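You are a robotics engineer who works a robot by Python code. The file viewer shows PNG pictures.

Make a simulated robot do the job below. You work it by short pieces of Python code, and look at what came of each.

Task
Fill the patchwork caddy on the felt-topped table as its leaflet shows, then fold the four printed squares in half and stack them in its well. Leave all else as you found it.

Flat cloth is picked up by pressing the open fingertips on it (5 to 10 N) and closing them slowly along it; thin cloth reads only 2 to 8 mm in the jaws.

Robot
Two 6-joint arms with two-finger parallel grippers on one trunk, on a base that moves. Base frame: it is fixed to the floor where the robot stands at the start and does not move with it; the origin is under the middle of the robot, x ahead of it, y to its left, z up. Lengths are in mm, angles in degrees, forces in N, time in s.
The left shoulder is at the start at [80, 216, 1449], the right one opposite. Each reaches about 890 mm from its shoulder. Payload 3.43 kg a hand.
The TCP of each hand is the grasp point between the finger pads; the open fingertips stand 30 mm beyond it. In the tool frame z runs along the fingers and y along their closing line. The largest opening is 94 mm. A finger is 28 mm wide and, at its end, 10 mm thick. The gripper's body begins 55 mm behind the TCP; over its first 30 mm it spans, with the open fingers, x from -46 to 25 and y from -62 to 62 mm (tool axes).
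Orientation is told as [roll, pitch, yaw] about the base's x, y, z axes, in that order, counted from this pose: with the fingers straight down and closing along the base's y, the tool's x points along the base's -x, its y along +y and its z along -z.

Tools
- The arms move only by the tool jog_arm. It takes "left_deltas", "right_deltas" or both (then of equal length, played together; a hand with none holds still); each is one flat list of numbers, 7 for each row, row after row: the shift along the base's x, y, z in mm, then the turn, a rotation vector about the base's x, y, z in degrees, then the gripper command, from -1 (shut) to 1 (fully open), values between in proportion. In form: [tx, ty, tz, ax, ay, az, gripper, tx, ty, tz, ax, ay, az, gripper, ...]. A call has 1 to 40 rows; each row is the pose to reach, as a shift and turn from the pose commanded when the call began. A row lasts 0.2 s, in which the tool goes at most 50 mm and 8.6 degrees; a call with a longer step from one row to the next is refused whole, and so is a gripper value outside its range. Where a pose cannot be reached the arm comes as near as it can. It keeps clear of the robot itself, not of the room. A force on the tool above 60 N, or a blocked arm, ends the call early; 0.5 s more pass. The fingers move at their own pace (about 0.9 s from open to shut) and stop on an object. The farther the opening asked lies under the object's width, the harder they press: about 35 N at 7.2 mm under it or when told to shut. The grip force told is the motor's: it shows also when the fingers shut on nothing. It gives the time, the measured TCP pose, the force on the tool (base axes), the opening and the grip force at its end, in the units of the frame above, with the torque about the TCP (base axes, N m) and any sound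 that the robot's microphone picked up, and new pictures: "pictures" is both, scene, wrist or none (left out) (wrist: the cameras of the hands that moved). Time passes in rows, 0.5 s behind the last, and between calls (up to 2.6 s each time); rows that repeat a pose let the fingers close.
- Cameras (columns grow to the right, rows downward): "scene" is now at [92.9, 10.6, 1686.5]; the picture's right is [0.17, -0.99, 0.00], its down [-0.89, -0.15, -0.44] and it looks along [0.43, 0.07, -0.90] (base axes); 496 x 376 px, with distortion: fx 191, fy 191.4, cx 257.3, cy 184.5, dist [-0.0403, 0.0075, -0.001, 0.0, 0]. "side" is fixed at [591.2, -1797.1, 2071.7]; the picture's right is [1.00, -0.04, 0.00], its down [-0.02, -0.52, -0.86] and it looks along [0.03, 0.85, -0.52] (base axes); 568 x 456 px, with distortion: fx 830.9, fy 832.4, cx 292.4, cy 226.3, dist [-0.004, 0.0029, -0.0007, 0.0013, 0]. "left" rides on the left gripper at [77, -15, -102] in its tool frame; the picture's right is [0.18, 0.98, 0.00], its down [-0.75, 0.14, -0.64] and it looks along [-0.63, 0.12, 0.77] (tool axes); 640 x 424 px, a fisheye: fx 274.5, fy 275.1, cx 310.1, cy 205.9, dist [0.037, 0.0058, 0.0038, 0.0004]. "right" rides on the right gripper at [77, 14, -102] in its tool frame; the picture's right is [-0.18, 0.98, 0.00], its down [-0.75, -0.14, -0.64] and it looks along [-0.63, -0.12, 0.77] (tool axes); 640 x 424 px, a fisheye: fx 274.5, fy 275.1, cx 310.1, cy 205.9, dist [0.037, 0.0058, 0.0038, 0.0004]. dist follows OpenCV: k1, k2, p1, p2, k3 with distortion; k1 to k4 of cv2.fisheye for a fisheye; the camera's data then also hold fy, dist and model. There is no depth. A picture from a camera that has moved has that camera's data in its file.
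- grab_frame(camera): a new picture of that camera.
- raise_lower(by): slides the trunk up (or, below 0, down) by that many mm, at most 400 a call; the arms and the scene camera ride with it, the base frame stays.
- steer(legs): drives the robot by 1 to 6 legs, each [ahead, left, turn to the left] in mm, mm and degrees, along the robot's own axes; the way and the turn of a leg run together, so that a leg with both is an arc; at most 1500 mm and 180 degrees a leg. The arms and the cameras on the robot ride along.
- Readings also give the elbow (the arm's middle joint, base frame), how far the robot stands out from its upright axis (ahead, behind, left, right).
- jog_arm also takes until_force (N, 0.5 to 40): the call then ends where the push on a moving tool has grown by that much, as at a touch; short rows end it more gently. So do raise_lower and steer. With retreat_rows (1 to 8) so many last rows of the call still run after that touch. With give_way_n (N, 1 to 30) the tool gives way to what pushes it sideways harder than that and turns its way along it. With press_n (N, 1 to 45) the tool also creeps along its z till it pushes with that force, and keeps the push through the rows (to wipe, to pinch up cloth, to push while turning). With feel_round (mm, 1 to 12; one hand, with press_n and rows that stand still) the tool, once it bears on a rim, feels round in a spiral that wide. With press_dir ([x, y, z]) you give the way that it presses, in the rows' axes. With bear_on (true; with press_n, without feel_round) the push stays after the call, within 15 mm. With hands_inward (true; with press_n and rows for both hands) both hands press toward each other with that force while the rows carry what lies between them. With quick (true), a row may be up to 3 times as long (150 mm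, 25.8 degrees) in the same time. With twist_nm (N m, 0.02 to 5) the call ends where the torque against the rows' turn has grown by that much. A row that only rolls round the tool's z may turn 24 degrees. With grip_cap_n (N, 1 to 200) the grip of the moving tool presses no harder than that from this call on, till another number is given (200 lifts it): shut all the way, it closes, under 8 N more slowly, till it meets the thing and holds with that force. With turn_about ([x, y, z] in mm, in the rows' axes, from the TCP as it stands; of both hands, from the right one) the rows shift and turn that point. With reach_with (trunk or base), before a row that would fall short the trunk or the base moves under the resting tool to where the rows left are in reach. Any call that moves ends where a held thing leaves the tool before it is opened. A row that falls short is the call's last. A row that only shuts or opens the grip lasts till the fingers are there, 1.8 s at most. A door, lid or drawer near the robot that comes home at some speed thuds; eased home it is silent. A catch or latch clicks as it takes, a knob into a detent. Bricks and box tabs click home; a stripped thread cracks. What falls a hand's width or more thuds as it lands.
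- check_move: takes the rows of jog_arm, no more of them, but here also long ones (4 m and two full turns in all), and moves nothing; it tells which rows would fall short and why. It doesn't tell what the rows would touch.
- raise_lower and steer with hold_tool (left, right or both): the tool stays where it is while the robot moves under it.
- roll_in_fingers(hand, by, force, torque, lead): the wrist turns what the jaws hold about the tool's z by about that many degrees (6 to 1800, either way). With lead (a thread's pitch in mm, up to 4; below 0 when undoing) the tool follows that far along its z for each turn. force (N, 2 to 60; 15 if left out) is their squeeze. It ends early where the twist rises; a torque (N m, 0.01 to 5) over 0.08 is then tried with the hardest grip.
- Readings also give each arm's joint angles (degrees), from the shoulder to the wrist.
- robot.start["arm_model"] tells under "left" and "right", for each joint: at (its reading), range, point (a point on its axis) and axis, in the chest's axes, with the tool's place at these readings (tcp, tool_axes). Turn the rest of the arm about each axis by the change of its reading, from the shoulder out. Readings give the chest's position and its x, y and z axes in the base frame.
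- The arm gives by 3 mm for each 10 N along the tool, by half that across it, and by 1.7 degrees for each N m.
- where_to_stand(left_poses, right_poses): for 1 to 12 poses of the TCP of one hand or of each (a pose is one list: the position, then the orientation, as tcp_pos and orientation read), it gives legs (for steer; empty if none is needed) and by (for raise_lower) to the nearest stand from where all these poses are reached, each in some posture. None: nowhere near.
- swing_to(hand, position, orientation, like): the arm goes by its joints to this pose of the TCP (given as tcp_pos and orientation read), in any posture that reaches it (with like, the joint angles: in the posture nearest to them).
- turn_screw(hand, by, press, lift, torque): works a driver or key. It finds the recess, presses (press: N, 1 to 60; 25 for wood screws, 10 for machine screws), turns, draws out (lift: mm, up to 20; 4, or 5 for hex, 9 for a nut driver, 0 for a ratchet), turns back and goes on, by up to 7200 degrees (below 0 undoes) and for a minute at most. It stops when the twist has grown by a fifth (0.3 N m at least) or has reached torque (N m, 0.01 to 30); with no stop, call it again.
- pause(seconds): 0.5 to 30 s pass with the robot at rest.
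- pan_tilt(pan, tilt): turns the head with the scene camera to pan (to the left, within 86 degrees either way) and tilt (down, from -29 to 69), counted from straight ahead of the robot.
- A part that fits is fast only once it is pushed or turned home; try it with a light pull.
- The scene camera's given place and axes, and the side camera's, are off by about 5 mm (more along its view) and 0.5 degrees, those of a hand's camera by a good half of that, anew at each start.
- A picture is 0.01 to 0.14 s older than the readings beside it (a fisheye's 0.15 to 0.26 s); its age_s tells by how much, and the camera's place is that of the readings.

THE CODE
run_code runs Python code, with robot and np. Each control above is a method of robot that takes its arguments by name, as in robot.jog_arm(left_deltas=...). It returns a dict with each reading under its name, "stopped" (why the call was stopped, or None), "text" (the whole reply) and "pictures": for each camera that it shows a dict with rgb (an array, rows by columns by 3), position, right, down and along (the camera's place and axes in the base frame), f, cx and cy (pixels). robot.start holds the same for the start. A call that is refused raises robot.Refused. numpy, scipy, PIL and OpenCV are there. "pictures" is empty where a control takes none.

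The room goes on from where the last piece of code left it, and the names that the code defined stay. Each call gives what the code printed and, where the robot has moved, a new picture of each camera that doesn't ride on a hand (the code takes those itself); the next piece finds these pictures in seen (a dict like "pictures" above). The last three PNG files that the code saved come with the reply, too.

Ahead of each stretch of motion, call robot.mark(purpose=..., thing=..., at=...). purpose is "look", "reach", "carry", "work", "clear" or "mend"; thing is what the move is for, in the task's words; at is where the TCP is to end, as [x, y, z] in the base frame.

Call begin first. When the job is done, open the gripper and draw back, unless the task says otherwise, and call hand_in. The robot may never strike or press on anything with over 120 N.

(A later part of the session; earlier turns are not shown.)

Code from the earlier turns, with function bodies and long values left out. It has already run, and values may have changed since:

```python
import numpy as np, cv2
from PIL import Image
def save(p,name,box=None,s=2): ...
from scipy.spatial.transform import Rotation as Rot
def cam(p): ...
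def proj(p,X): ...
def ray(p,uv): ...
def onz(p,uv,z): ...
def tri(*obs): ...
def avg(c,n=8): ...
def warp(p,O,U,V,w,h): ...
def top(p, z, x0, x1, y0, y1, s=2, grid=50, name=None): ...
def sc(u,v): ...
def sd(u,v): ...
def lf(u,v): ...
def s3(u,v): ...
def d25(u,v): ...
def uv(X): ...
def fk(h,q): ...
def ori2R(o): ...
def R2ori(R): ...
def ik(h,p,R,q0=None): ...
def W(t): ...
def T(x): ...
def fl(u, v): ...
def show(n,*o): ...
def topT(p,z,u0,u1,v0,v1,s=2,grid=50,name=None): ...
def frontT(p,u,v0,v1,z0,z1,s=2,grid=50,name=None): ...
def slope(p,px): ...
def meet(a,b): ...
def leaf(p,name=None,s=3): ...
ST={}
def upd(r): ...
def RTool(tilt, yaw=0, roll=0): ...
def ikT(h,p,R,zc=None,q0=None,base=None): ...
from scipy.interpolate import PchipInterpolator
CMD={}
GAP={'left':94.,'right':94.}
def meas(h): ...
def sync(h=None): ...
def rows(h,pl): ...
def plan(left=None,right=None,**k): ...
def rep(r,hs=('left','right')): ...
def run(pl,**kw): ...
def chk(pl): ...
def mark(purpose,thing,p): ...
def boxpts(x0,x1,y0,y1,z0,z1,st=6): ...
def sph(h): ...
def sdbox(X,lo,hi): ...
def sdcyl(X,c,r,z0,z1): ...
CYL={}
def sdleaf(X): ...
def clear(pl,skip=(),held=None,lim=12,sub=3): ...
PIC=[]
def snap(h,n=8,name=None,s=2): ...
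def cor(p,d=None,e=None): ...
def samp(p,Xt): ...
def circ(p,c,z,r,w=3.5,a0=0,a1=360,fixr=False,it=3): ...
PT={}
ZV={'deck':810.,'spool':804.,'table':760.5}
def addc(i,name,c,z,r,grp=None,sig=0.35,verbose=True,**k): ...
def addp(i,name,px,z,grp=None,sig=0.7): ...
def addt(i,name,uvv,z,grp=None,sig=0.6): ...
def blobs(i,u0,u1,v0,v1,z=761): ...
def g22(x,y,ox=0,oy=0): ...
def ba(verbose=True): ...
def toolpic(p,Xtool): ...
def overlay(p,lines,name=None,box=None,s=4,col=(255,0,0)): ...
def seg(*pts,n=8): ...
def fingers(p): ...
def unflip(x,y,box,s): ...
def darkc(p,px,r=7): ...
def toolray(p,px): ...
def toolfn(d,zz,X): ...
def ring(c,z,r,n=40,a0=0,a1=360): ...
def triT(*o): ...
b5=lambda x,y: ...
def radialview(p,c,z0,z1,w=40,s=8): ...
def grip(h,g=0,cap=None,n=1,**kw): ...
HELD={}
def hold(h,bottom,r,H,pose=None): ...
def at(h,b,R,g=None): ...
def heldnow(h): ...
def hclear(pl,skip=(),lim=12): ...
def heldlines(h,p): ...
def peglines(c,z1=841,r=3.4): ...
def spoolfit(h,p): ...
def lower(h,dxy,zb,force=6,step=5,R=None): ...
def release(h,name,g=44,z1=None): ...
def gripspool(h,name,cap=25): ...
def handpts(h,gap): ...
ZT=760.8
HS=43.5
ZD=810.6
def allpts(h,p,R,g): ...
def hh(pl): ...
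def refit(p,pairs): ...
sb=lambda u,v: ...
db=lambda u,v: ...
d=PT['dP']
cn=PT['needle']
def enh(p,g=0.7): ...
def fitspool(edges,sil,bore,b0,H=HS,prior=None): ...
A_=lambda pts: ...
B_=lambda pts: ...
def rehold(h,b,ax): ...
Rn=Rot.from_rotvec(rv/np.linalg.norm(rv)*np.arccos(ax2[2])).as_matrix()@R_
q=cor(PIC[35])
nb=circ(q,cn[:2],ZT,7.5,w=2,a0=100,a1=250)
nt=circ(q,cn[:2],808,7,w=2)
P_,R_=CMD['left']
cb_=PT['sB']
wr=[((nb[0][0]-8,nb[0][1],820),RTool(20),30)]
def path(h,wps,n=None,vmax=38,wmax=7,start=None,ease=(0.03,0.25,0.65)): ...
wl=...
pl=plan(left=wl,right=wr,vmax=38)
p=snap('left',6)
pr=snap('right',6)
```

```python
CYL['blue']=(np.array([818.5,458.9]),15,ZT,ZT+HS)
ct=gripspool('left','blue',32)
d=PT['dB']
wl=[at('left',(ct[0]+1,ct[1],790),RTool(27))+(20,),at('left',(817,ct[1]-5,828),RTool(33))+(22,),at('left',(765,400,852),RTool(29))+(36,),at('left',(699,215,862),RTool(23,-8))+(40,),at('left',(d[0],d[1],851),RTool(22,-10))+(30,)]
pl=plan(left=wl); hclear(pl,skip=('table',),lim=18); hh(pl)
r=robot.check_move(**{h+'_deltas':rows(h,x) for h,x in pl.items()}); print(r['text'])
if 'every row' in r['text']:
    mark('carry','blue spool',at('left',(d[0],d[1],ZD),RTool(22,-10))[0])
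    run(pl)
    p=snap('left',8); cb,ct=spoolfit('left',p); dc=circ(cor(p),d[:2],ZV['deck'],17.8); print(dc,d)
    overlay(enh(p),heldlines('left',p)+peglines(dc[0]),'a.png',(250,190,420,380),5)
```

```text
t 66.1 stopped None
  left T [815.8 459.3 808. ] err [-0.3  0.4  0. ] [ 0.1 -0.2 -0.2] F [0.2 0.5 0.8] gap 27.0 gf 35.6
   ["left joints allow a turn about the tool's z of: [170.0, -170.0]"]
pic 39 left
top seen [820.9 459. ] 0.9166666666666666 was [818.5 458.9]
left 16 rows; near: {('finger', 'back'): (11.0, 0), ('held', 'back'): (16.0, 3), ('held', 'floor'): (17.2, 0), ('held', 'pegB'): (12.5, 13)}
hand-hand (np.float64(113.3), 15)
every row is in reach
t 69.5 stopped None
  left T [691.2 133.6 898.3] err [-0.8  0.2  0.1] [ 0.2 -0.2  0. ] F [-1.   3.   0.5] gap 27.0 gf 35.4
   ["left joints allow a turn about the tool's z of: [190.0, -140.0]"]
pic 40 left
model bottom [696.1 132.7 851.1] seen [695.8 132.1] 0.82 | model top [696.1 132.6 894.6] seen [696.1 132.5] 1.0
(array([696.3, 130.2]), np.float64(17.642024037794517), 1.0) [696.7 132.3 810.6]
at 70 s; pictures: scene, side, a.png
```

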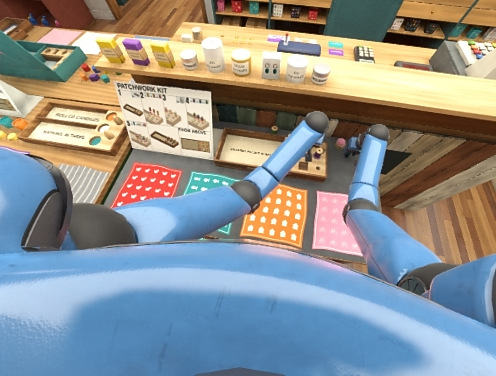

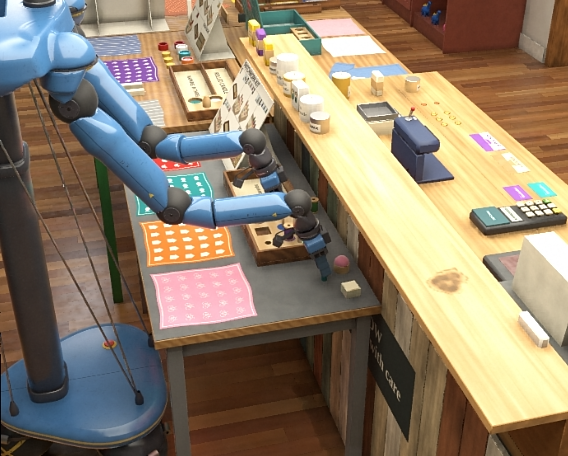

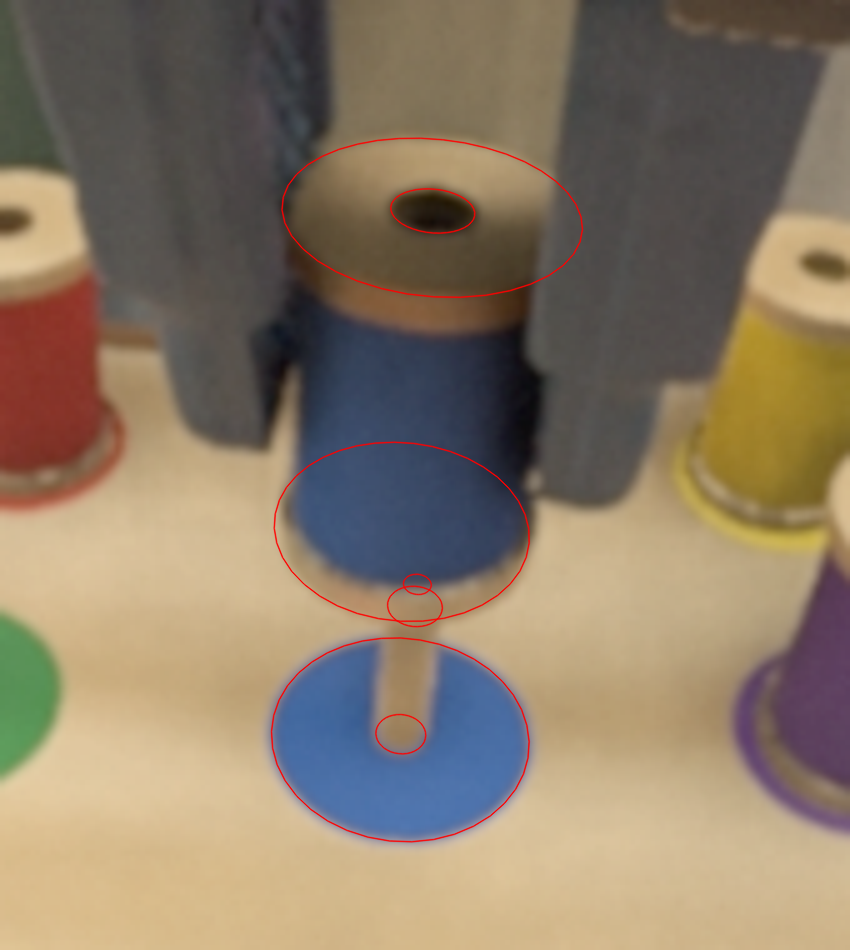

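```python
lower('left',np.array([696.6,131.9])-cb,ZD-2.0)
p=snap('left',6); print(circ(cor(p),PT['dG'][:2],ZD,17.8)); overlay(enh(p),heldlines('left',p),'a.png',(230,190,440,380),4);
```

```text
t 71.6 stopped None
  left T [692.4 133.1 857.6] err [-0.4 -0.1  1.9] [ 0.3 -0.4  0.1] F [-1.2  0.8  4.6] gap 27.0 gf 35.0
   ["left joints allow a turn about the tool's z of: [190.0, -140.0]"]
  bottom now [697.4 132.2 810.4]
pic 41 left
(array([694.2, 195.6]), np.float64(17.361568428687377), 1.0)
at 72 s; pictures: scene, side, a.png
```

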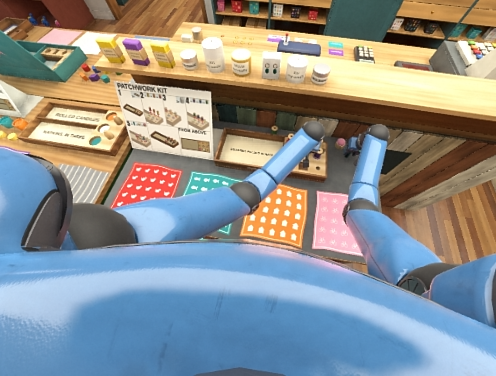

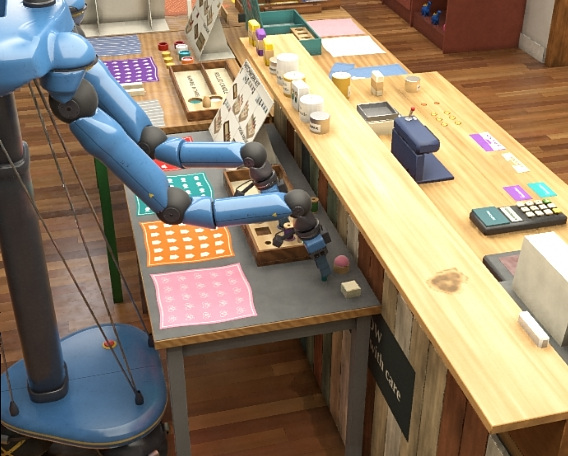

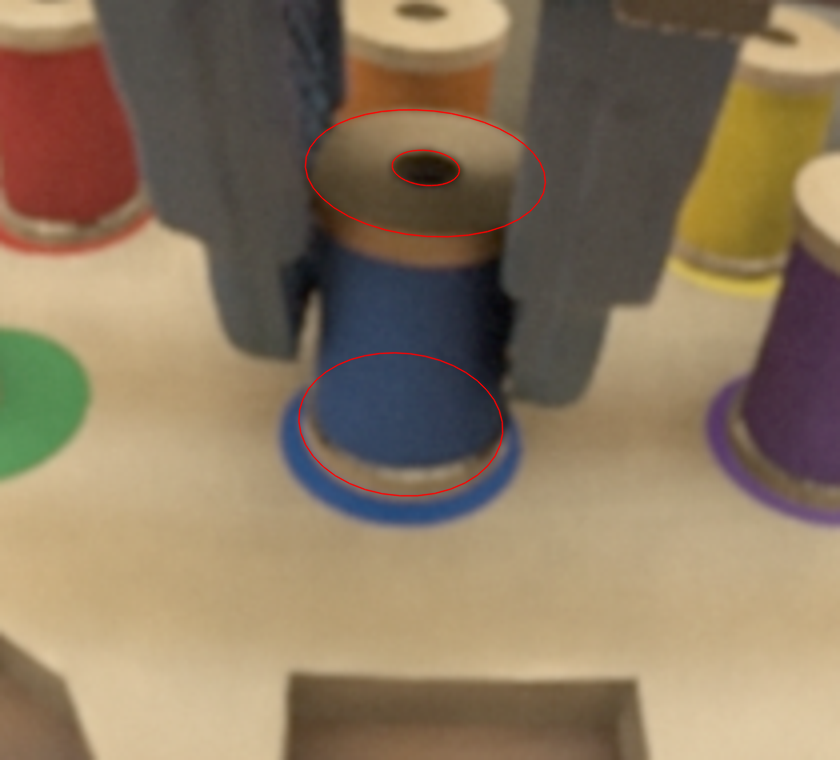

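```python
release('left','blue',42); CYL['blue']=(PT['dB'][:2],15,ZD,ZD+HS)
P_,R_=CMD['left']; cg=PT['sG']
for t_,y_ in((26,0),(26,-10),(28,0),(28,-10)):
    R=RTool(t_,y_); G_=np.array([cg[0],cg[1],799]); tcp=G_-R[:,2]*10
    wl=[(P_+[-10,2,44],R_,42,26),((735,240,908),RTool(29,y_),44,36),((808,cg[1]+3,850),RTool(31,y_),46,30),(tcp,R,46,20)]
    pl=plan(left=wl); print(t_,y_,tcp); hclear(pl,lim=18); chk(pl); print(ikT('left',tcp,R)[:2])
```

```text
t 72.6 stopped None
  left T [692.5 133.  855.5] err [-0.3 -0.1 -0.2] [0.2 0.2 0.1] F [-0.4  0.3  1.3] gap 42.0 gf 0.0
   ["left joints allow a turn about the tool's z of: [190.0, -140.0]"]
26 0 [827.4 277.3 808. ]
left 14 rows; near: {('finger', 'deck'): (16.9, 0), ('finger', 'pegB'): (17.5, 0), ('finger', 'purple'): (13.0, 0), ('finger', 'blue'): (6.0, 0), ('finger', 'red'): (16.6, 6), ('finger', 'green'): (6.3, 10), ('body', 'red'): (14.7, 13), ('finger', 'wall'): (11.8, 13), ('finger', 'table'): (13.9, 13)}
every row is in reach
(array([-18.3,  57.3,   0. ,  12.5, -11. , -45.1,  24.1]), np.float64(3.7761904471947516))
26 -10 [827.5 278.  808. ]
left 14 rows; near: {('finger', 'deck'): (16.9, 0), ('finger', 'pegB'): (17.5, 0), ('finger', 'purple'): (13.0, 0), ('finger', 'blue'): (6.0, 0), ('finger', 'red'): (16.7, 6), ('finger', 'back'): (13.1, 13), ('finger', 'green'): (8.0, 10), ('finger', 'wall'): (6.3, 13), ('body', 'red'): (17.1, 13), ('finger', 'table'): (13.9, 13)}
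every row is in reach
(array([-16.8,  57.2,   0. ,  12.5,  -4.2, -43.8,   8.9]), np.float64(0.8939686500333879))
28 0 [827.1 277.3 807.8]
left 14 rows; near: {('finger', 'deck'): (16.9, 0), ('finger', 'pegB'): (17.5, 0), ('finger', 'purple'): (13.0, 0), ('finger', 'blue'): (6.0, 0), ('finger', 'red'): (16.6, 6), ('finger', 'green'): (6.3, 10), ('body', 'red'): (12.4, 13), ('finger', 'wall'): (11.4, 13), ('finger', 'table'): (13.8, 13)}
every row is in reach
(array([-18.5,  56.8,   0. ,  12.5, -12.4, -43.2,  25.4]), np.float64(0.000764403779468228))
28 -10 [827.2 278.1 807.8]
left 14 rows; near: {('finger', 'deck'): (16.9, 0), ('finger', 'pegB'): (17.5, 0), ('finger', 'purple'): (13.0, 0), ('finger', 'blue'): (6.0, 0), ('finger', 'red'): (16.7, 6), ('finger', 'back'): (12.2, 13), ('finger', 'green'): (8.0, 10), ('finger', 'wall'): (5.9, 13), ('body', 'red'): (16.5, 13), ('finger', 'table'): (13.8, 13)}
every row is in reach
(array([-16.9,  51.4,   0. ,  23.9,  -4.2, -47.5,   8.7]), np.float64(8.965390622454579e-13))
at 73 s; pictures: scene, side
```

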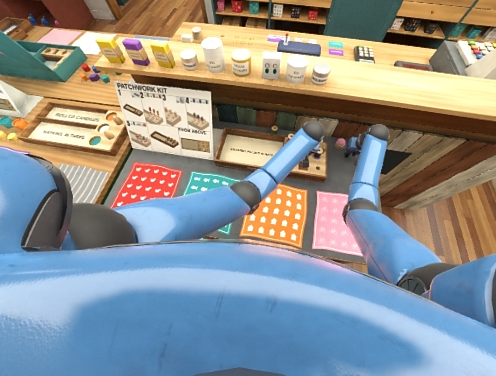

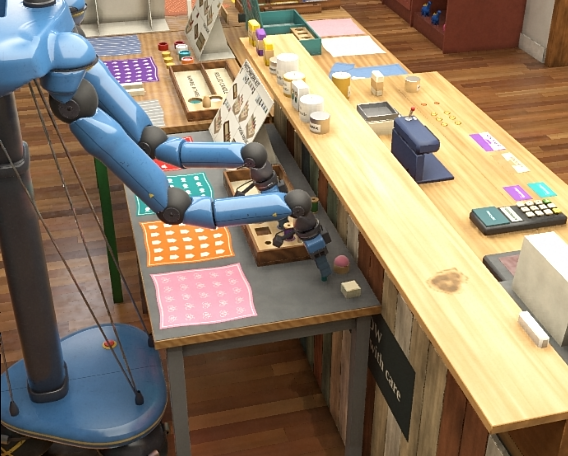

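```python
R=RTool(29,-4); tcp=np.array([824.5,277.6,808.0])
wl=[(P_+[-10,2,44],R_,42,26),((735,243,910),RTool(29,-6),44,36),((805,cg[1]+2,852),RTool(31,-4),46,30),(tcp,R,46,20)]
pl=plan(left=wl); hclear(pl,lim=18); print(ikT('left',tcp,R)[:2])
mark('reach','green spool',tcp)
r=run(pl); print(ST['chest position'],meas('right')[0])
p=snap('left',6); cc=circ(cor(p),cg[:2],ZV['spool'],4.3,w=2.5); print(cc)
overlay(enh(p),fingers(p)+[ring(cg,804.3,15)],'a.png',(180,140,560,400),3);
```

```text
left 14 rows; near: {('finger', 'deck'): (16.9, 0), ('finger', 'pegB'): (17.5, 0), ('finger', 'purple'): (12.9, 0), ('finger', 'blue'): (6.0, 0), ('finger', 'green'): (8.0, 10), ('finger', 'back'): (13.2, 13), ('body', 'red'): (11.2, 13), ('finger', 'wall'): (11.4, 13), ('finger', 'table'): (14.0, 13)}
(array([-18. ,  49.4,   0. ,  27.6,  -8.8, -49. ,  17.9]), np.float64(2.815762843718262e-13))
t 75.8 stopped None
  left T [824.2 278.2 808. ] err [-0.3  0.6  0. ] [ 0.1 -0.3 -0.1] F [-0.5 -0.2  2.4] gap 45.0 gf 0.1
   ["left joints allow a turn about the tool's z of: [190.0, -150.0]"]
[16.6, 262.5, 1302.5] [747.9 -90.1 820.6]
pic 42 left
(array([832.1, 277.2]), np.float64(4.257026489770034), 0.9305555555555556)
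at 76 s; pictures: scene, side, a.png
```

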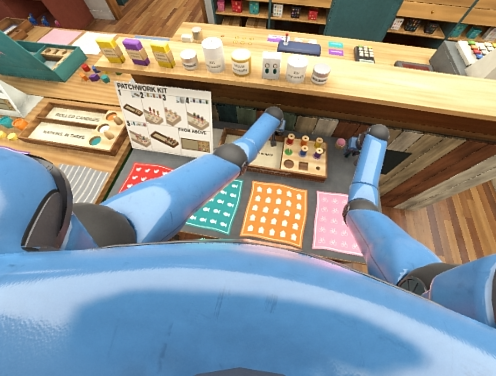

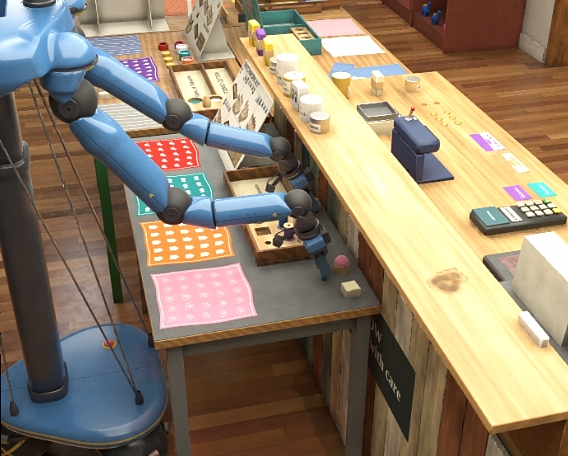

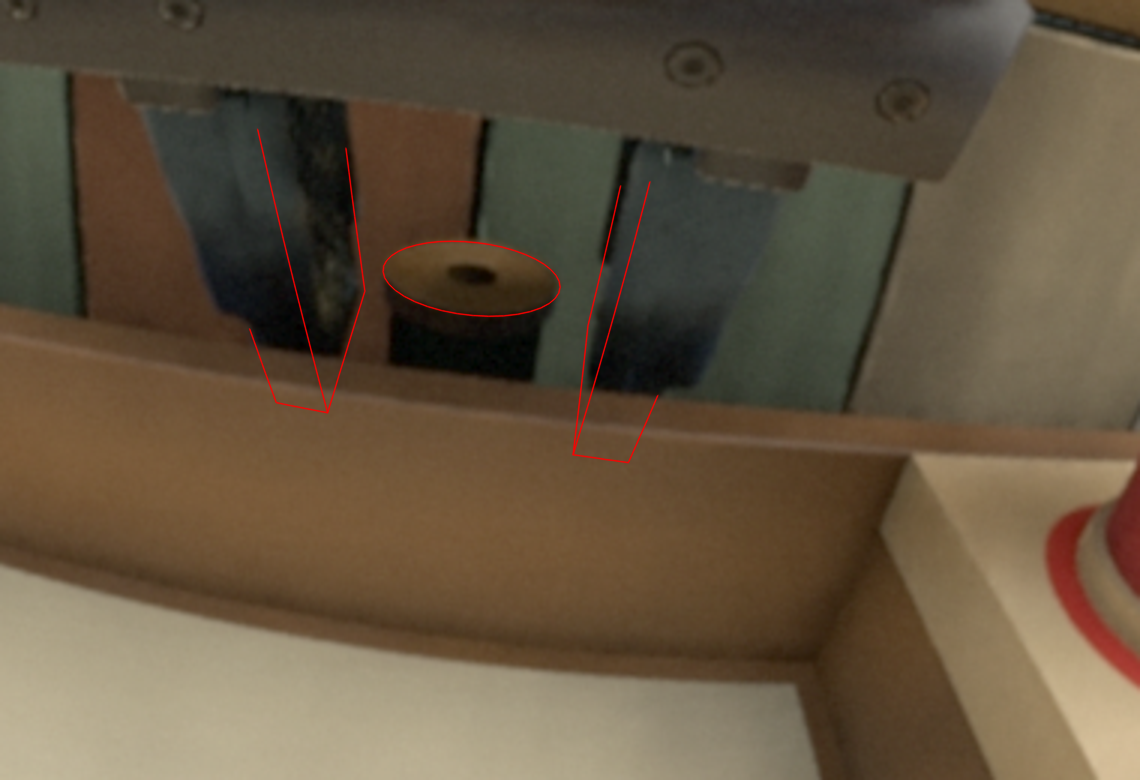

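```python
ct=gripspool('left','green',32)
d=PT['dG']; R=RTool(29,-4)
wl=[at('left',(ct[0]-2,ct[1]+1,790),RTool(31,-4))+(20,),at('left',(820,ct[1]+1,828),RTool(35,-4))+(22,),at('left',(755,262,853),RTool(32,-4))+(34,),at('left',(703,215,858),R)+(30,),at('left',(d[0],d[1],851),R)+(14,)]
pl=plan(left=wl); hclear(pl,skip=('table',),lim=18); hh(pl)
r=robot.check_move(**{h+'_deltas':rows(h,x) for h,x in pl.items()}); print(r['text'])
if 'every row' in r['text']:
    mark('carry','green spool',at('left',(d[0],d[1],ZD),R)[0])
    run(pl)
    p=snap('left',8); cb,ct=spoolfit('left',p); dc=circ(cor(p),d[:2],ZV['deck'],17.8); print(dc,d)
    overlay(enh(p),heldlines('left',p)+peglines(dc[0]),'a.png',(250,190,420,380),5)
```

```text
t 76.7 stopped None
  left T [823.9 277.7 807.8] err [-0.6  0.1 -0.2] [ 0.1 -0.3 -0.1] F [-0.1 -0.1  2.1] gap 28.8 gf 34.7
   ["left joints allow a turn about the tool's z of: [190.0, -150.0]"]
pic 43 left
top seen [831.4 276.6] 0.9027777777777778 was [832.2 277.5]
left 12 rows; near: {('finger', 'back'): (14.9, 0), ('finger', 'wall'): (12.2, 0), ('body', 'red'): (11.7, 0), ('held', 'pegG'): (14.7, 9)}
hand-hand (np.float64(173.5), 11)
every row is in reach
t 79.3 stopped None
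  left T [689.6 198.9 897.9] err [-0.1  0.5 -0.1] [-0.  -0.1 -0.2] F [1.5 1.5 1. ] gap 28.8 gf 34.7
   ["left joints allow a turn about the tool's z of: [190.0, -140.0]"]
pic 44 left
model bottom [696.9 197.8 850.9] seen [697.5 198.1] 0.83 | model top [697.1 197.8 894.4] seen [697.  197.8] 0.97
(array([696.1, 196.3]), np.float64(17.594140836393564), 1.0) [696.9 197.3 810.6]
at 79 s; pictures: scene, side, a.png
```

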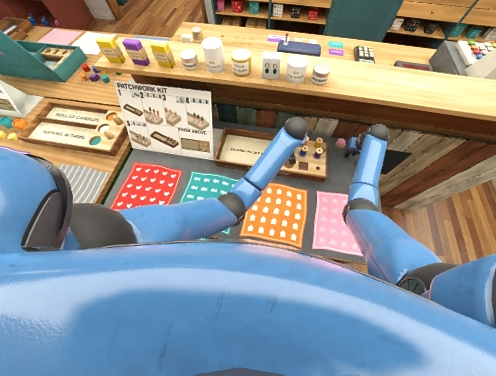

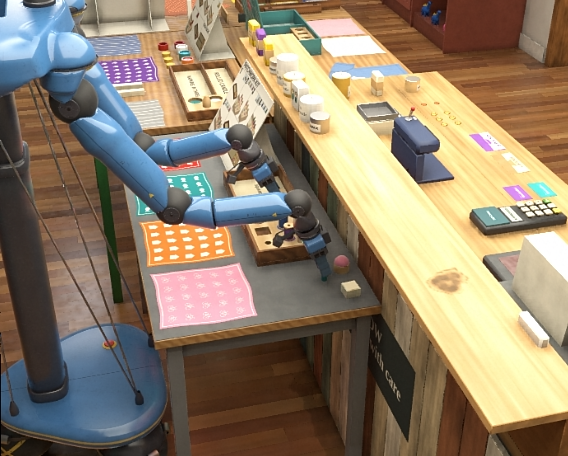

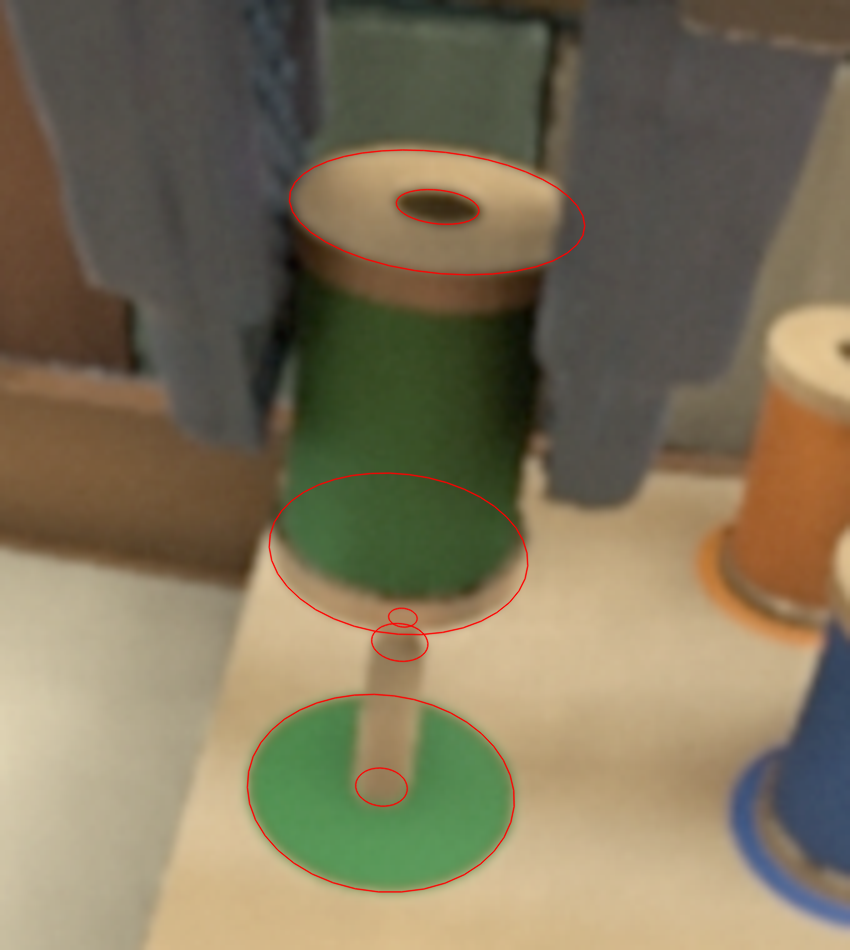

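```python
lower('left',np.array([696.5,196.9])-cb,ZD-2.0)
p=snap('left',6); overlay(enh(p),heldlines('left',p),'a.png',(230,190,440,424),3);
# pocket depth: far floor edge of the square pocket, and of the round one
def depth(i,px,u_):
    C,dd=ray(cor(PIC[i]),px); C=T(C); dd=T(dd); return ZD-(C+dd*(u_-C[0])/dd[0])[2]
Image.fromarray(np.hstack([overlay(PIC[5],[],None,(245,325,470,415),6)])).save('b.png')
ims=[topT(cor(PIC[i]),z,750,840,-200,-20,3.5,10) for i,z in((3,786),(5,786),(31,786),(38,786))]
Image.fromarray(np.vstack([np.hstack(ims[:2]),np.hstack(ims[2:])])).save('c.png')
```

```text
t 81.9 stopped stopped in row 9 (left hand): the force on the tool changed by as much as was asked; the commanded pose now lies on the row's line, as far along as the tool got
  left T [688.6 197.2 857.9] err [0. 0. 0.] [0. 0. 0.] F [-0.2  0.8  3.8] gap 28.8 gf 35.1
   ["left joints allow a turn about the tool's z of: [190.0, -140.0]", "stopped in row 9 (left hand): the force on the tool changed by as much as was asked; the commanded pose now lies on the row's line, as far along as the tool got"]
  bottom now [696.  196.1 810.9]
pic 45 left
at 82 s; pictures: scene, side, a.png, b.png, c.png
```

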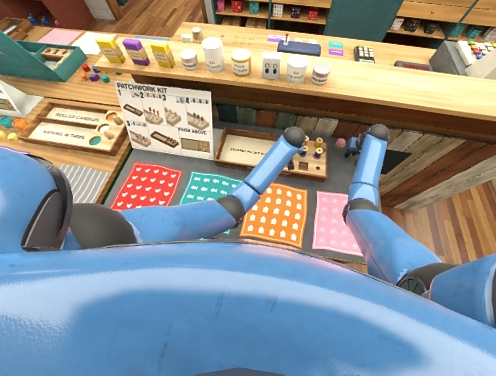

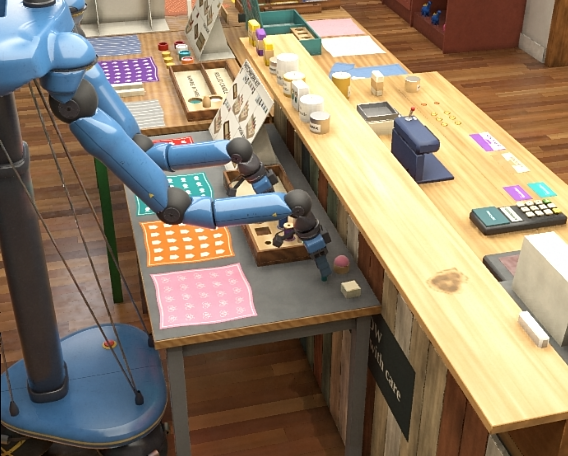

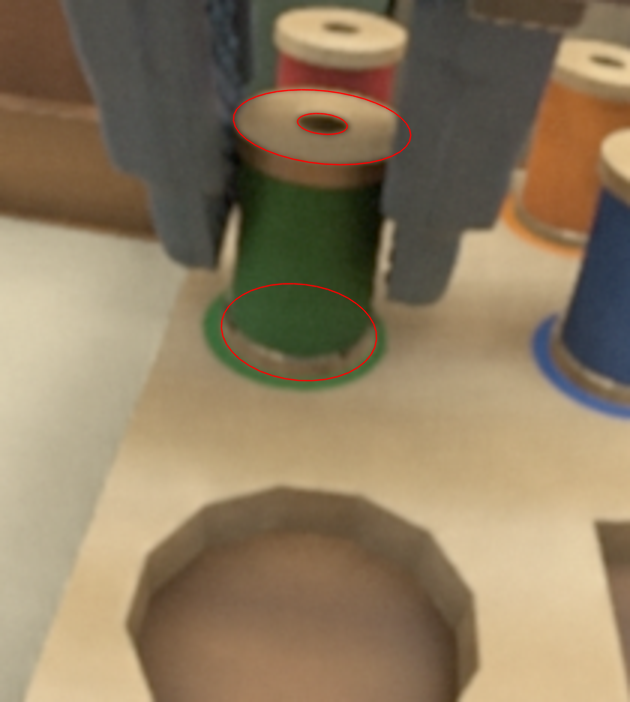

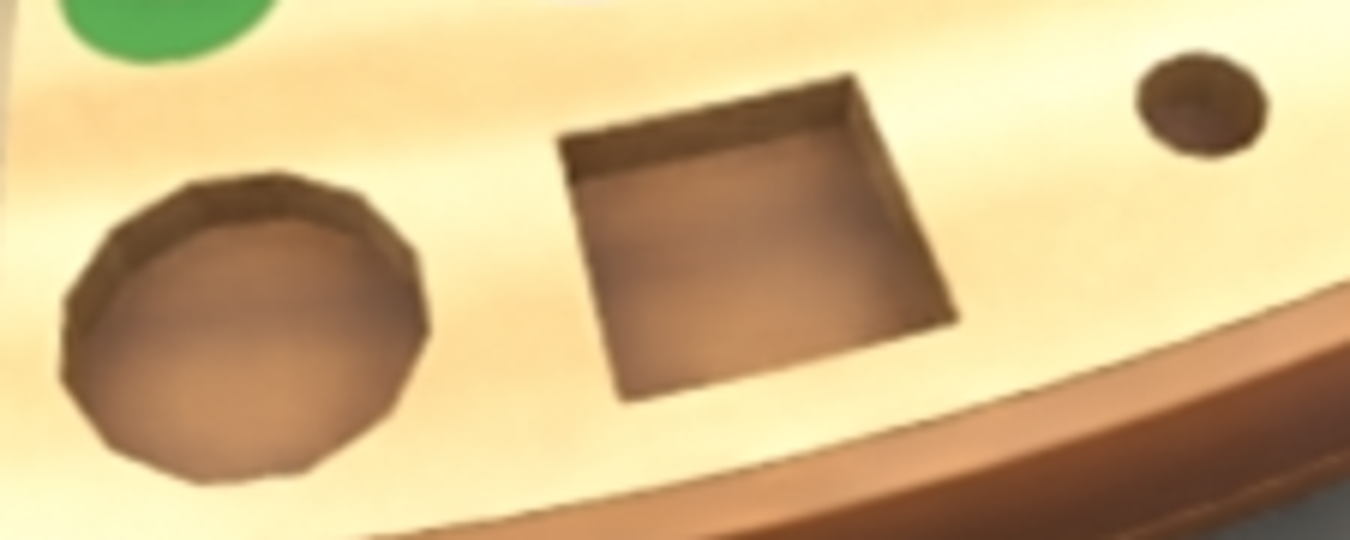

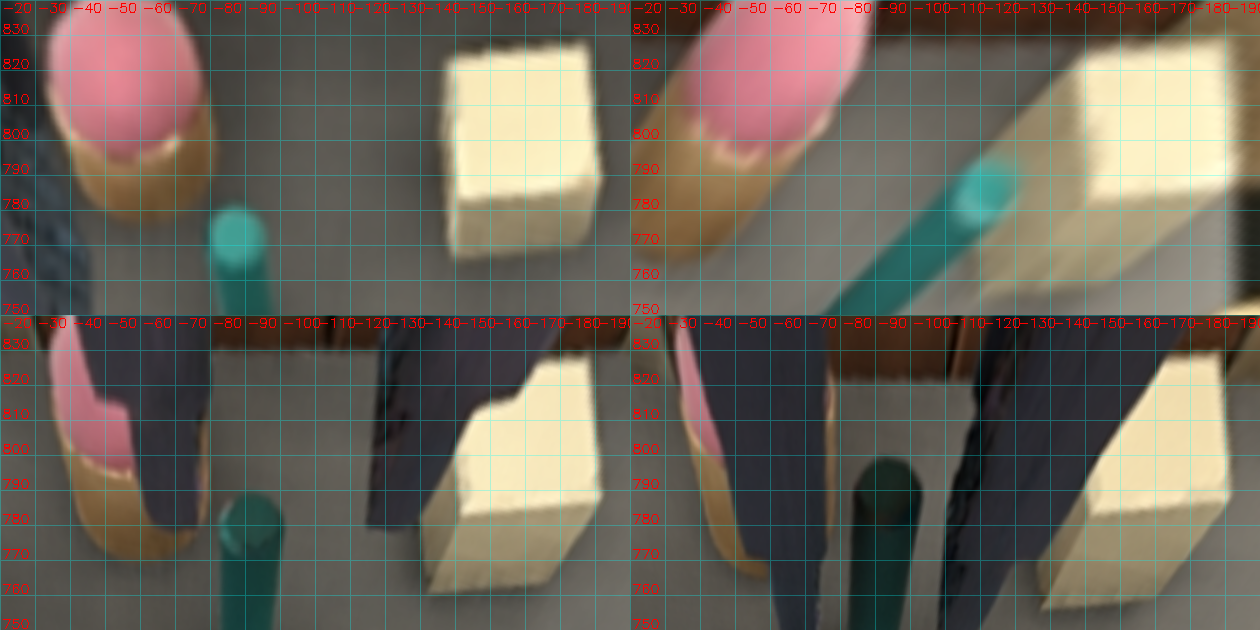

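```python
HELD.pop('left'); CYL['green']=(PT['dG'][:2],15,ZD,ZD+HS)
mark('reach','needle case',CMD['right'][0])
run({'left':[(CMD['left'][0],CMD['left'][1],42)],'right':[(CMD['right'][0],CMD['right'][1],0)]},grip_cap_n=28)
u6=lambda x,y: unflip(x,y,(245,325),6)
print('depth',depth(5,u6(700,153),654.2),depth(5,u6(260,221),656.4),depth(45,unflip(305,532,(230,190),3),656.4))
p=snap('right',8); nb=circ(cor(p),cn[:2],ZT,7.5,w=2,a0=110,a1=240); print(nb)
hold('right',(nb[0][0],nb[0][1],ZT),7.5,47.5); del CYL['needle']
for k in(3,5,31,38,len(PIC)-1):
    q=cor(PIC[k]); C=T(q['position']); az=np.degrees(np.arctan2(C[1]+56,C[0]-815)); print(k,circ(q,(815,-56),ZT,21.3,w=3,a0=az-75,a1=az+75))
print(circ(cor(PIC[45]),PT['round'][:2],ZD,23,a0=-100,a1=100))
im=topT(cor(PIC[5]),ZD,600,670,40,220,7,10,'a.png')
```

```text
t 83.3 stopped None
  left T [687.9 197.  857.4] err [-0.7 -0.3 -0.5] [0. 0. 0.] F [0.  0.5 2.9] gap 41.8 gf 0.1
  right T [747.7 -90.2 820.9] err [-0.2 -0.1  0.9] [-0.  -0.1 -0.1] F [-0.9 -1.7  2.5] gap 14.8 gf 25.2
   ["left joints allow a turn about the tool's z of: [190.0, -140.0]", "right joints allow a turn about the tool's z of: [180.0, -150.0]"]
depth 9.978675901437214 10.557157714649634 11.120416232095181
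pic 46 right
(array([755.8, -90.3]), np.float64(7.703287873281257), 1.0)
3 (array([817.6, -55.7]), np.float64(22.544436996899766), 0.8333333333333334)
5 (array([814.3, -55.1]), np.float64(20.4558695529431), 0.4861111111111111)
31 (array([815.8, -56. ]), np.float64(20.87498832157162), 0.7361111111111112)
38 (array([817.9, -56.1]), np.float64(22.257065053789212), 0.6527777777777778)
46 (array([817.3, -56.8]), np.float64(22.52584390441978), 0.6666666666666666)
(array([633.2, 189.3]), np.float64(23.253003076831142), 0.9305555555555556)
at 83 s; pictures: scene, side, a.png
```

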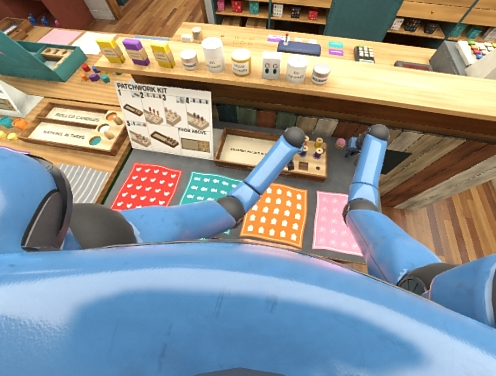

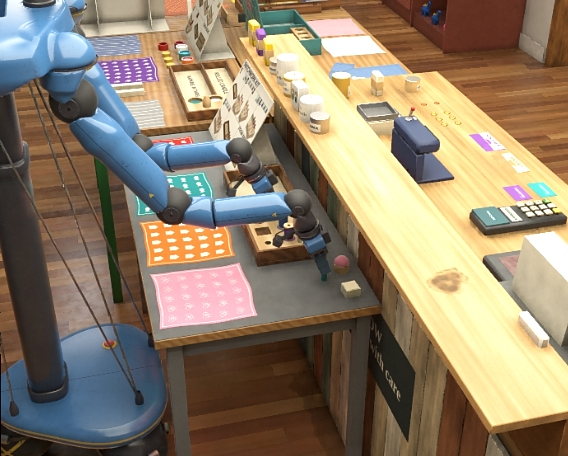

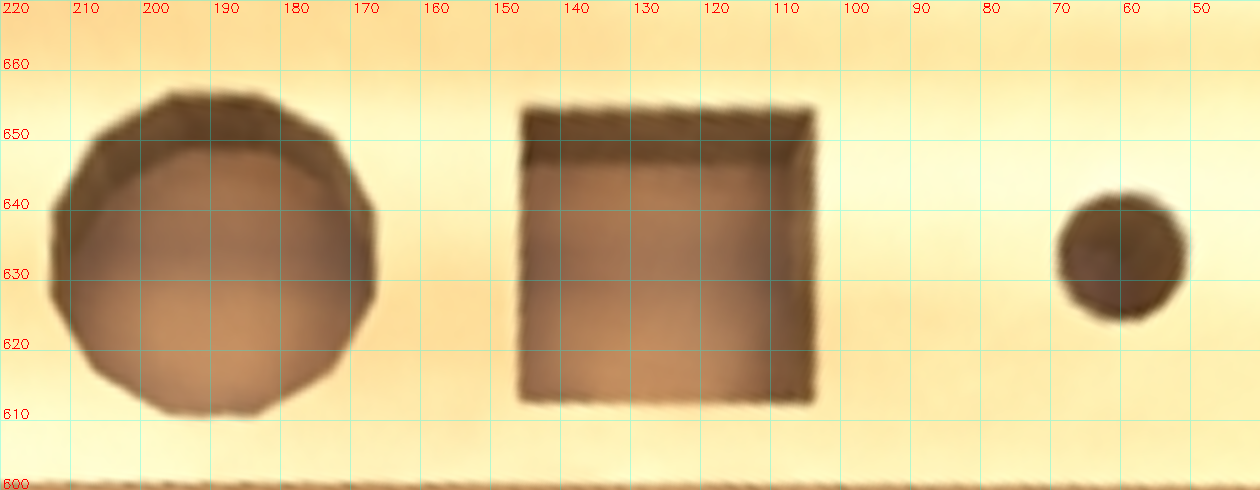

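```python
CYL['pin']=((816.5,-56),22,760,812); CYL['wax']=((805,-169),28,760,786)
hc=PT['hole']; P_,R_=CMD['left']
wl=[(P_+[-14,2,42],R_,42,26),((630,270,900),RTool(26,-4),42,36),((520,400,880),RTool(20,0),42,40)]
wr=[at('right',(754,-90,790),RTool(20))+(20,),at('right',(700,-55,828),RTool(20))+(32,),at('right',(640,35,832),RTool(20))+(32,),at('right',(hc[0],hc[1],820),RTool(20))+(14,)]
pl=plan(left=wl,right=wr); hclear(pl,skip=('table',),lim=18); hh(pl)
r=robot.check_move(**{h+'_deltas':rows(h,x) for h,x in pl.items()}); print(r['text'])
if 'every row' in r['text']:
    mark('carry','needle case',at('right',(hc[0],hc[1],ZD-10),RTool(20))[0])
    run(pl)
    p=snap('right',8); q=cor(p); b,ax=heldnow('right')
    cb=circ(q,b[:2],b[2],7.6,w=1.8,a0=100,a1=245,fixr=True); dc=circ(q,hc[:2],ZD,9.2,w=2,a0=60,a1=290); print(b,cb,dc,hc)
    overlay(p,heldlines('right',p)[:2]+[ring(dc[0],ZD,dc[1])],'a.png',(250,190,420,380),5)
```

```text
left 12 rows; near: {('finger', 'pegG'): (17.4, 0), ('finger', 'blue'): (13.9, 0), ('finger', 'green'): (5.9, 0)}
right 12 rows; near: {('held', 'deck'): (9.0, 11)}
hand-hand (np.float64(167.5), 2)
every row is in reach
t 85.9 stopped None
  left T [519.7 400.3 880.3] err [-0.3  0.3  0.3] [-0.1 -0.2 -0. ] F [ 0.8 -1.6  1.3] gap 41.8 gf 0.0
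  right T [625.   59.6 880.9] err [-0.3 -0.1  0.8] [-0.  -0.  -0.1] F [-1.7  0.2  1.5] gap 14.5 gf 25.1
   ["left joints allow a turn about the tool's z of: [180.0, -160.0]", "right joints allow a turn about the tool's z of: [170.0, -170.0]"]
pic 47 right
[633.1  59.6 820.8] (array([632.6,  59.9]), 7.6, 0.8611111111111112) (array([632.6,  60.2]), np.float64(9.21797531493545), 1.0) [633.4  59.7 810.6]
at 86 s; pictures: scene, side, a.png
```

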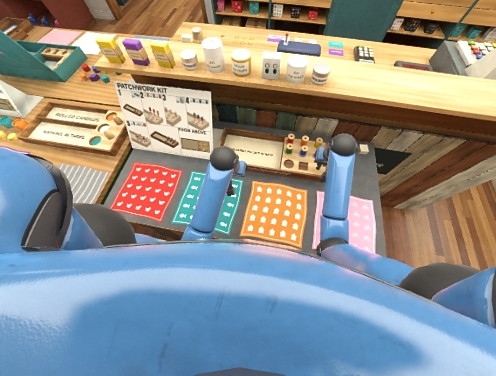

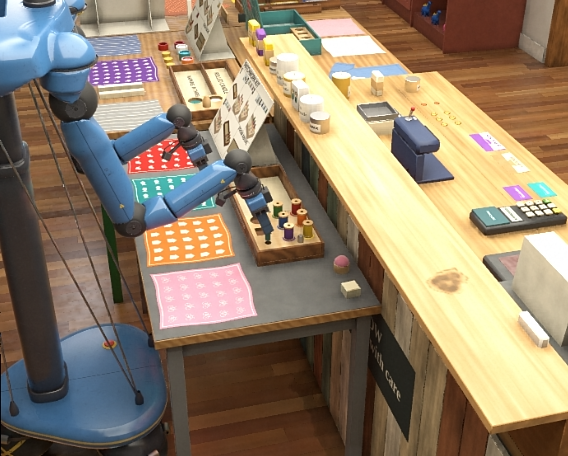

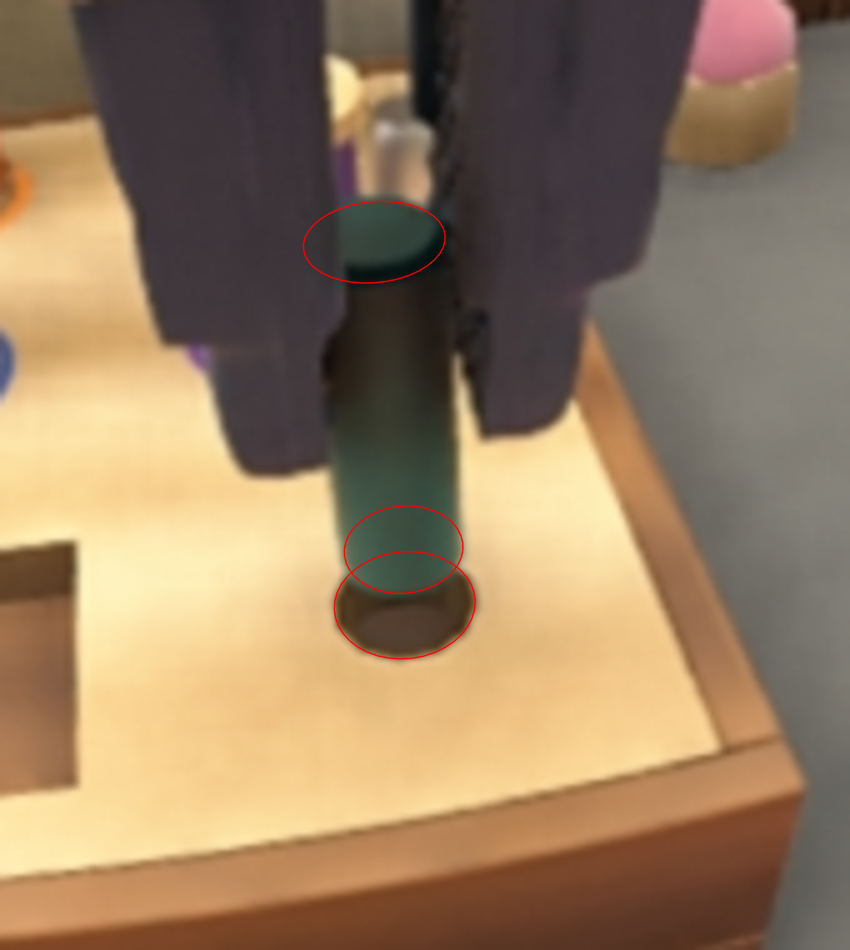

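```python
lower('right',np.array([632.9,59.9])-cb[0],ZD-12,step=4)
b,ax=heldnow('right')
if b[2]<802:
    release('right','needle case',28); CYL['needle']=CYL.pop('needle case')
    P_,R_=CMD['right']; R=RTool(20,5.7); wc=np.array([805,-169,781.]); tcp=wc-R[:,2]*25/np.cos(np.radians(20))
    wr=[(P_+[-8,0,32],R_,28,24),((670,-70,885),RTool(22,2),50,38),((755,-172,850),RTool(22,5.7),58,38),(tcp+[-10,-1,22],RTool(21,5.7),58,22)]
    pl=plan(right=wr); hclear(pl,lim=16)
    mark('reach','wax block',tcp)
    run(pl); p=snap('right',8,'a.png')
    topT(cor(p),785.8,750,850,-220,-120,9,10,'b.png')
```

```text
t 87.5 stopped None
  right T [625.9  59.6 858.9] err [ 0.2 -0.1  1. ] [-0.  -0.  -0.1] F [-3.  -0.6  1.2] gap 14.5 gf 24.9
   ["right joints allow a turn about the tool's z of: [170.0, -170.0]"]
  bottom now [633.9  59.6 798.8]
t 88.2 stopped None
  right T [626.1  59.6 858.4] err [ 0.4 -0.1  0.5] [-0.  -0.  -0.1] F [-3.1 -0.7  0.8] gap 27.5 gf 0.1
   ["right joints allow a turn about the tool's z of: [170.0, -170.0]"]
right 14 rows; near: {('finger', 'needle'): (6.8, 0), ('finger', 'wax'): (12.2, 13)}
t 91.3 stopped None
  right T [ 785.7 -170.9  828.6] err [-0.3 -0.   0.6] [ 0.1 -0.1  0. ] F [-1.8  0.3  0.3] gap 57.5 gf 0.1
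   ["right joints allow a turn about the tool's z of: [200.0, -140.0]"]
pic 48 right
at 91 s; pictures: scene, side, a.png, b.png
```

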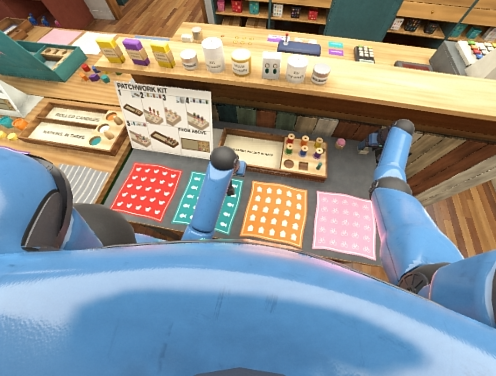

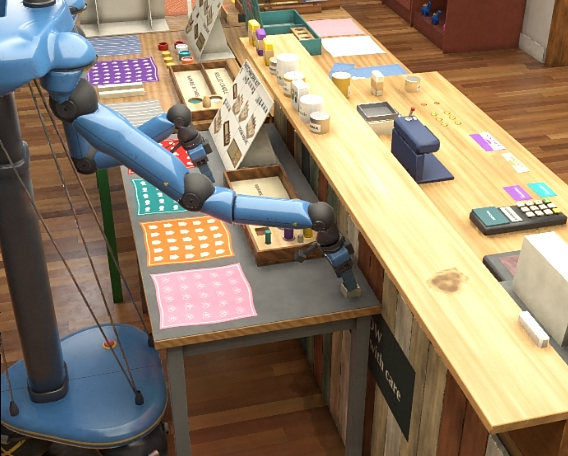

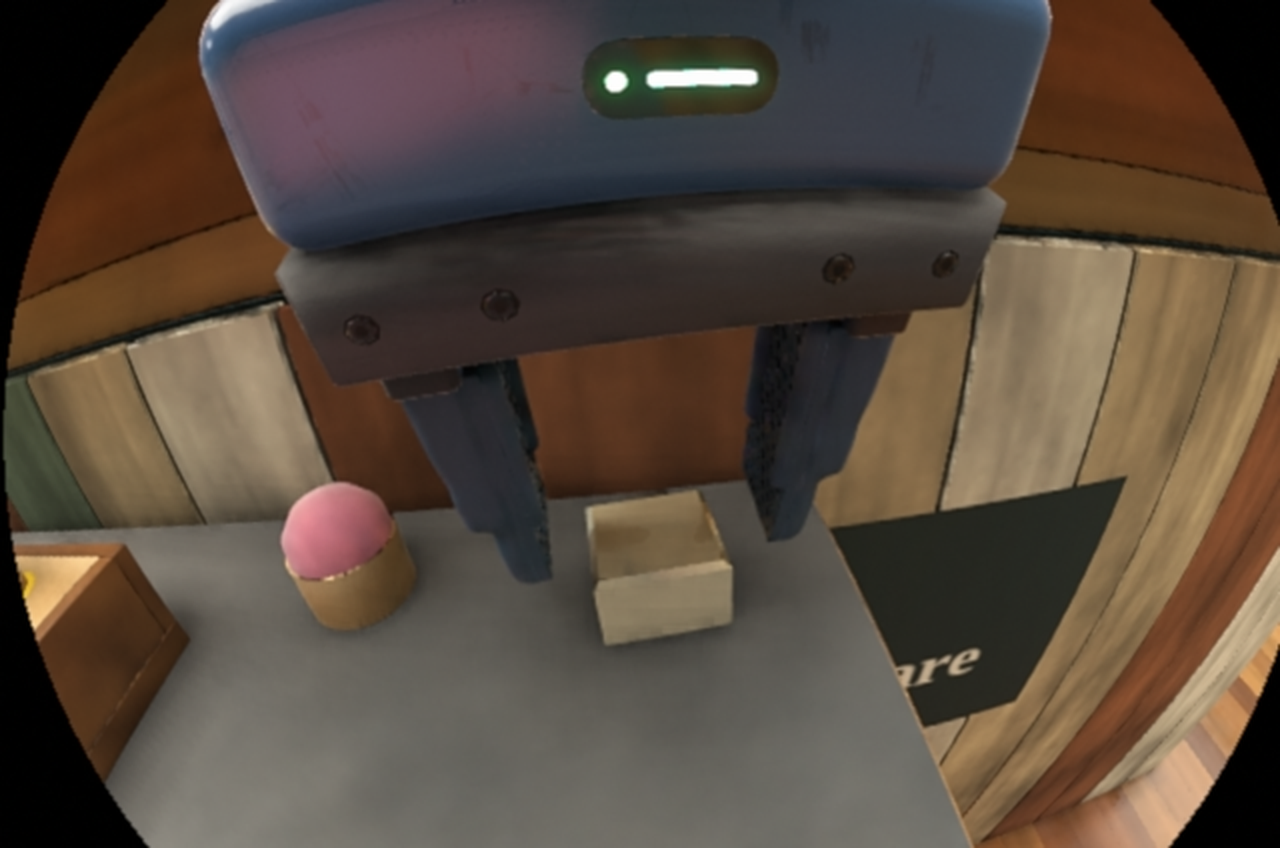

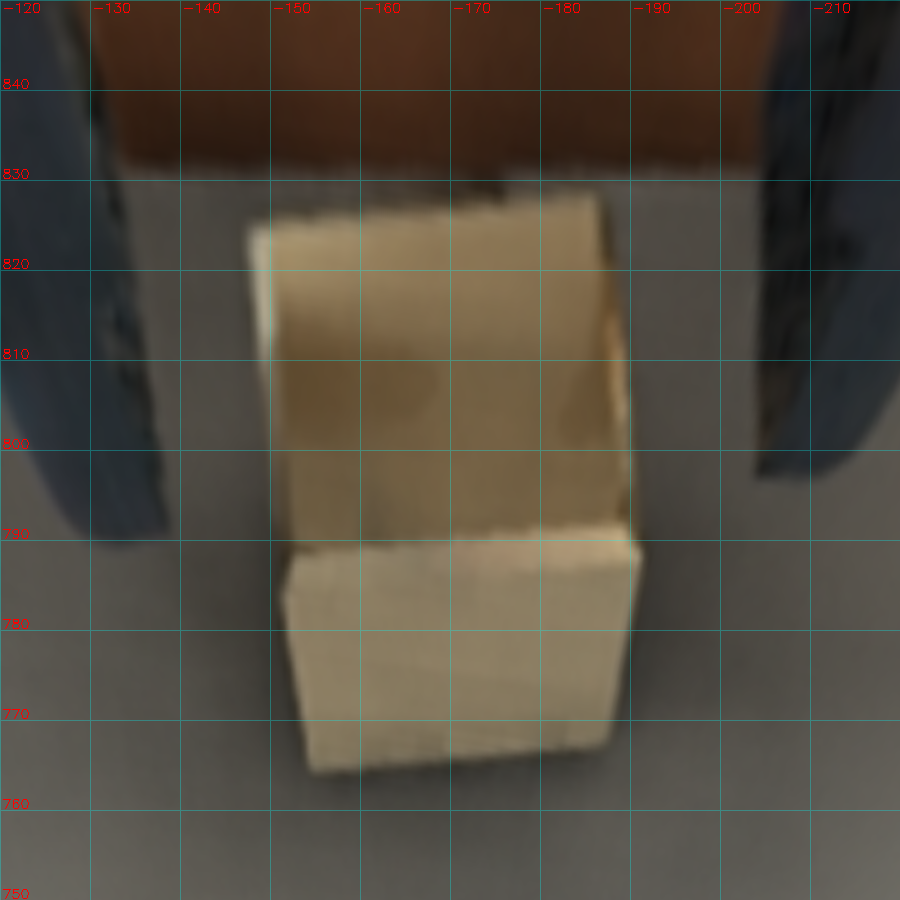

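```python
wc=np.array([805.4,-169.5,781.]); R=RTool(20,5.6); tcp=wc-R[:,2]*25.5/np.cos(np.radians(20))
run(plan(right=[(tcp,R,56)],vmax=16))
grip('right',0,20)
p=snap('right',8); q=cor(p)
Image.fromarray(np.hstack([topT(q,ZT,770,850,-210,-130,8,10),topT(q,785.8,770,850,-210,-130,8,10)])).save('a.png')
overlay(p,fingers(p),'b.png',(220,190,440,350),5);
```

```text
t 92.7 stopped None
  right T [ 796.5 -170.2  807.1] err [0.4 0.2 0.6] [ 0.1 -0.1  0.2] F [-3.5 -1.5  1. ] gap 57.5 gf 0.1
   ["right joints allow a turn about the tool's z of: [200.0, -140.0]"]
t 94.4 stopped None
  right T [ 796.2 -170.6  807.4] err [ 0.1 -0.2  0.9] [ 0.1 -0.1 -0.2] F [-3.1 -0.5  0.1] gap 39.0 gf 19.9
   ["right joints allow a turn about the tool's z of: [200.0, -140.0]"]
pic 49 right
at 94 s; pictures: scene, side, a.png, b.png
```

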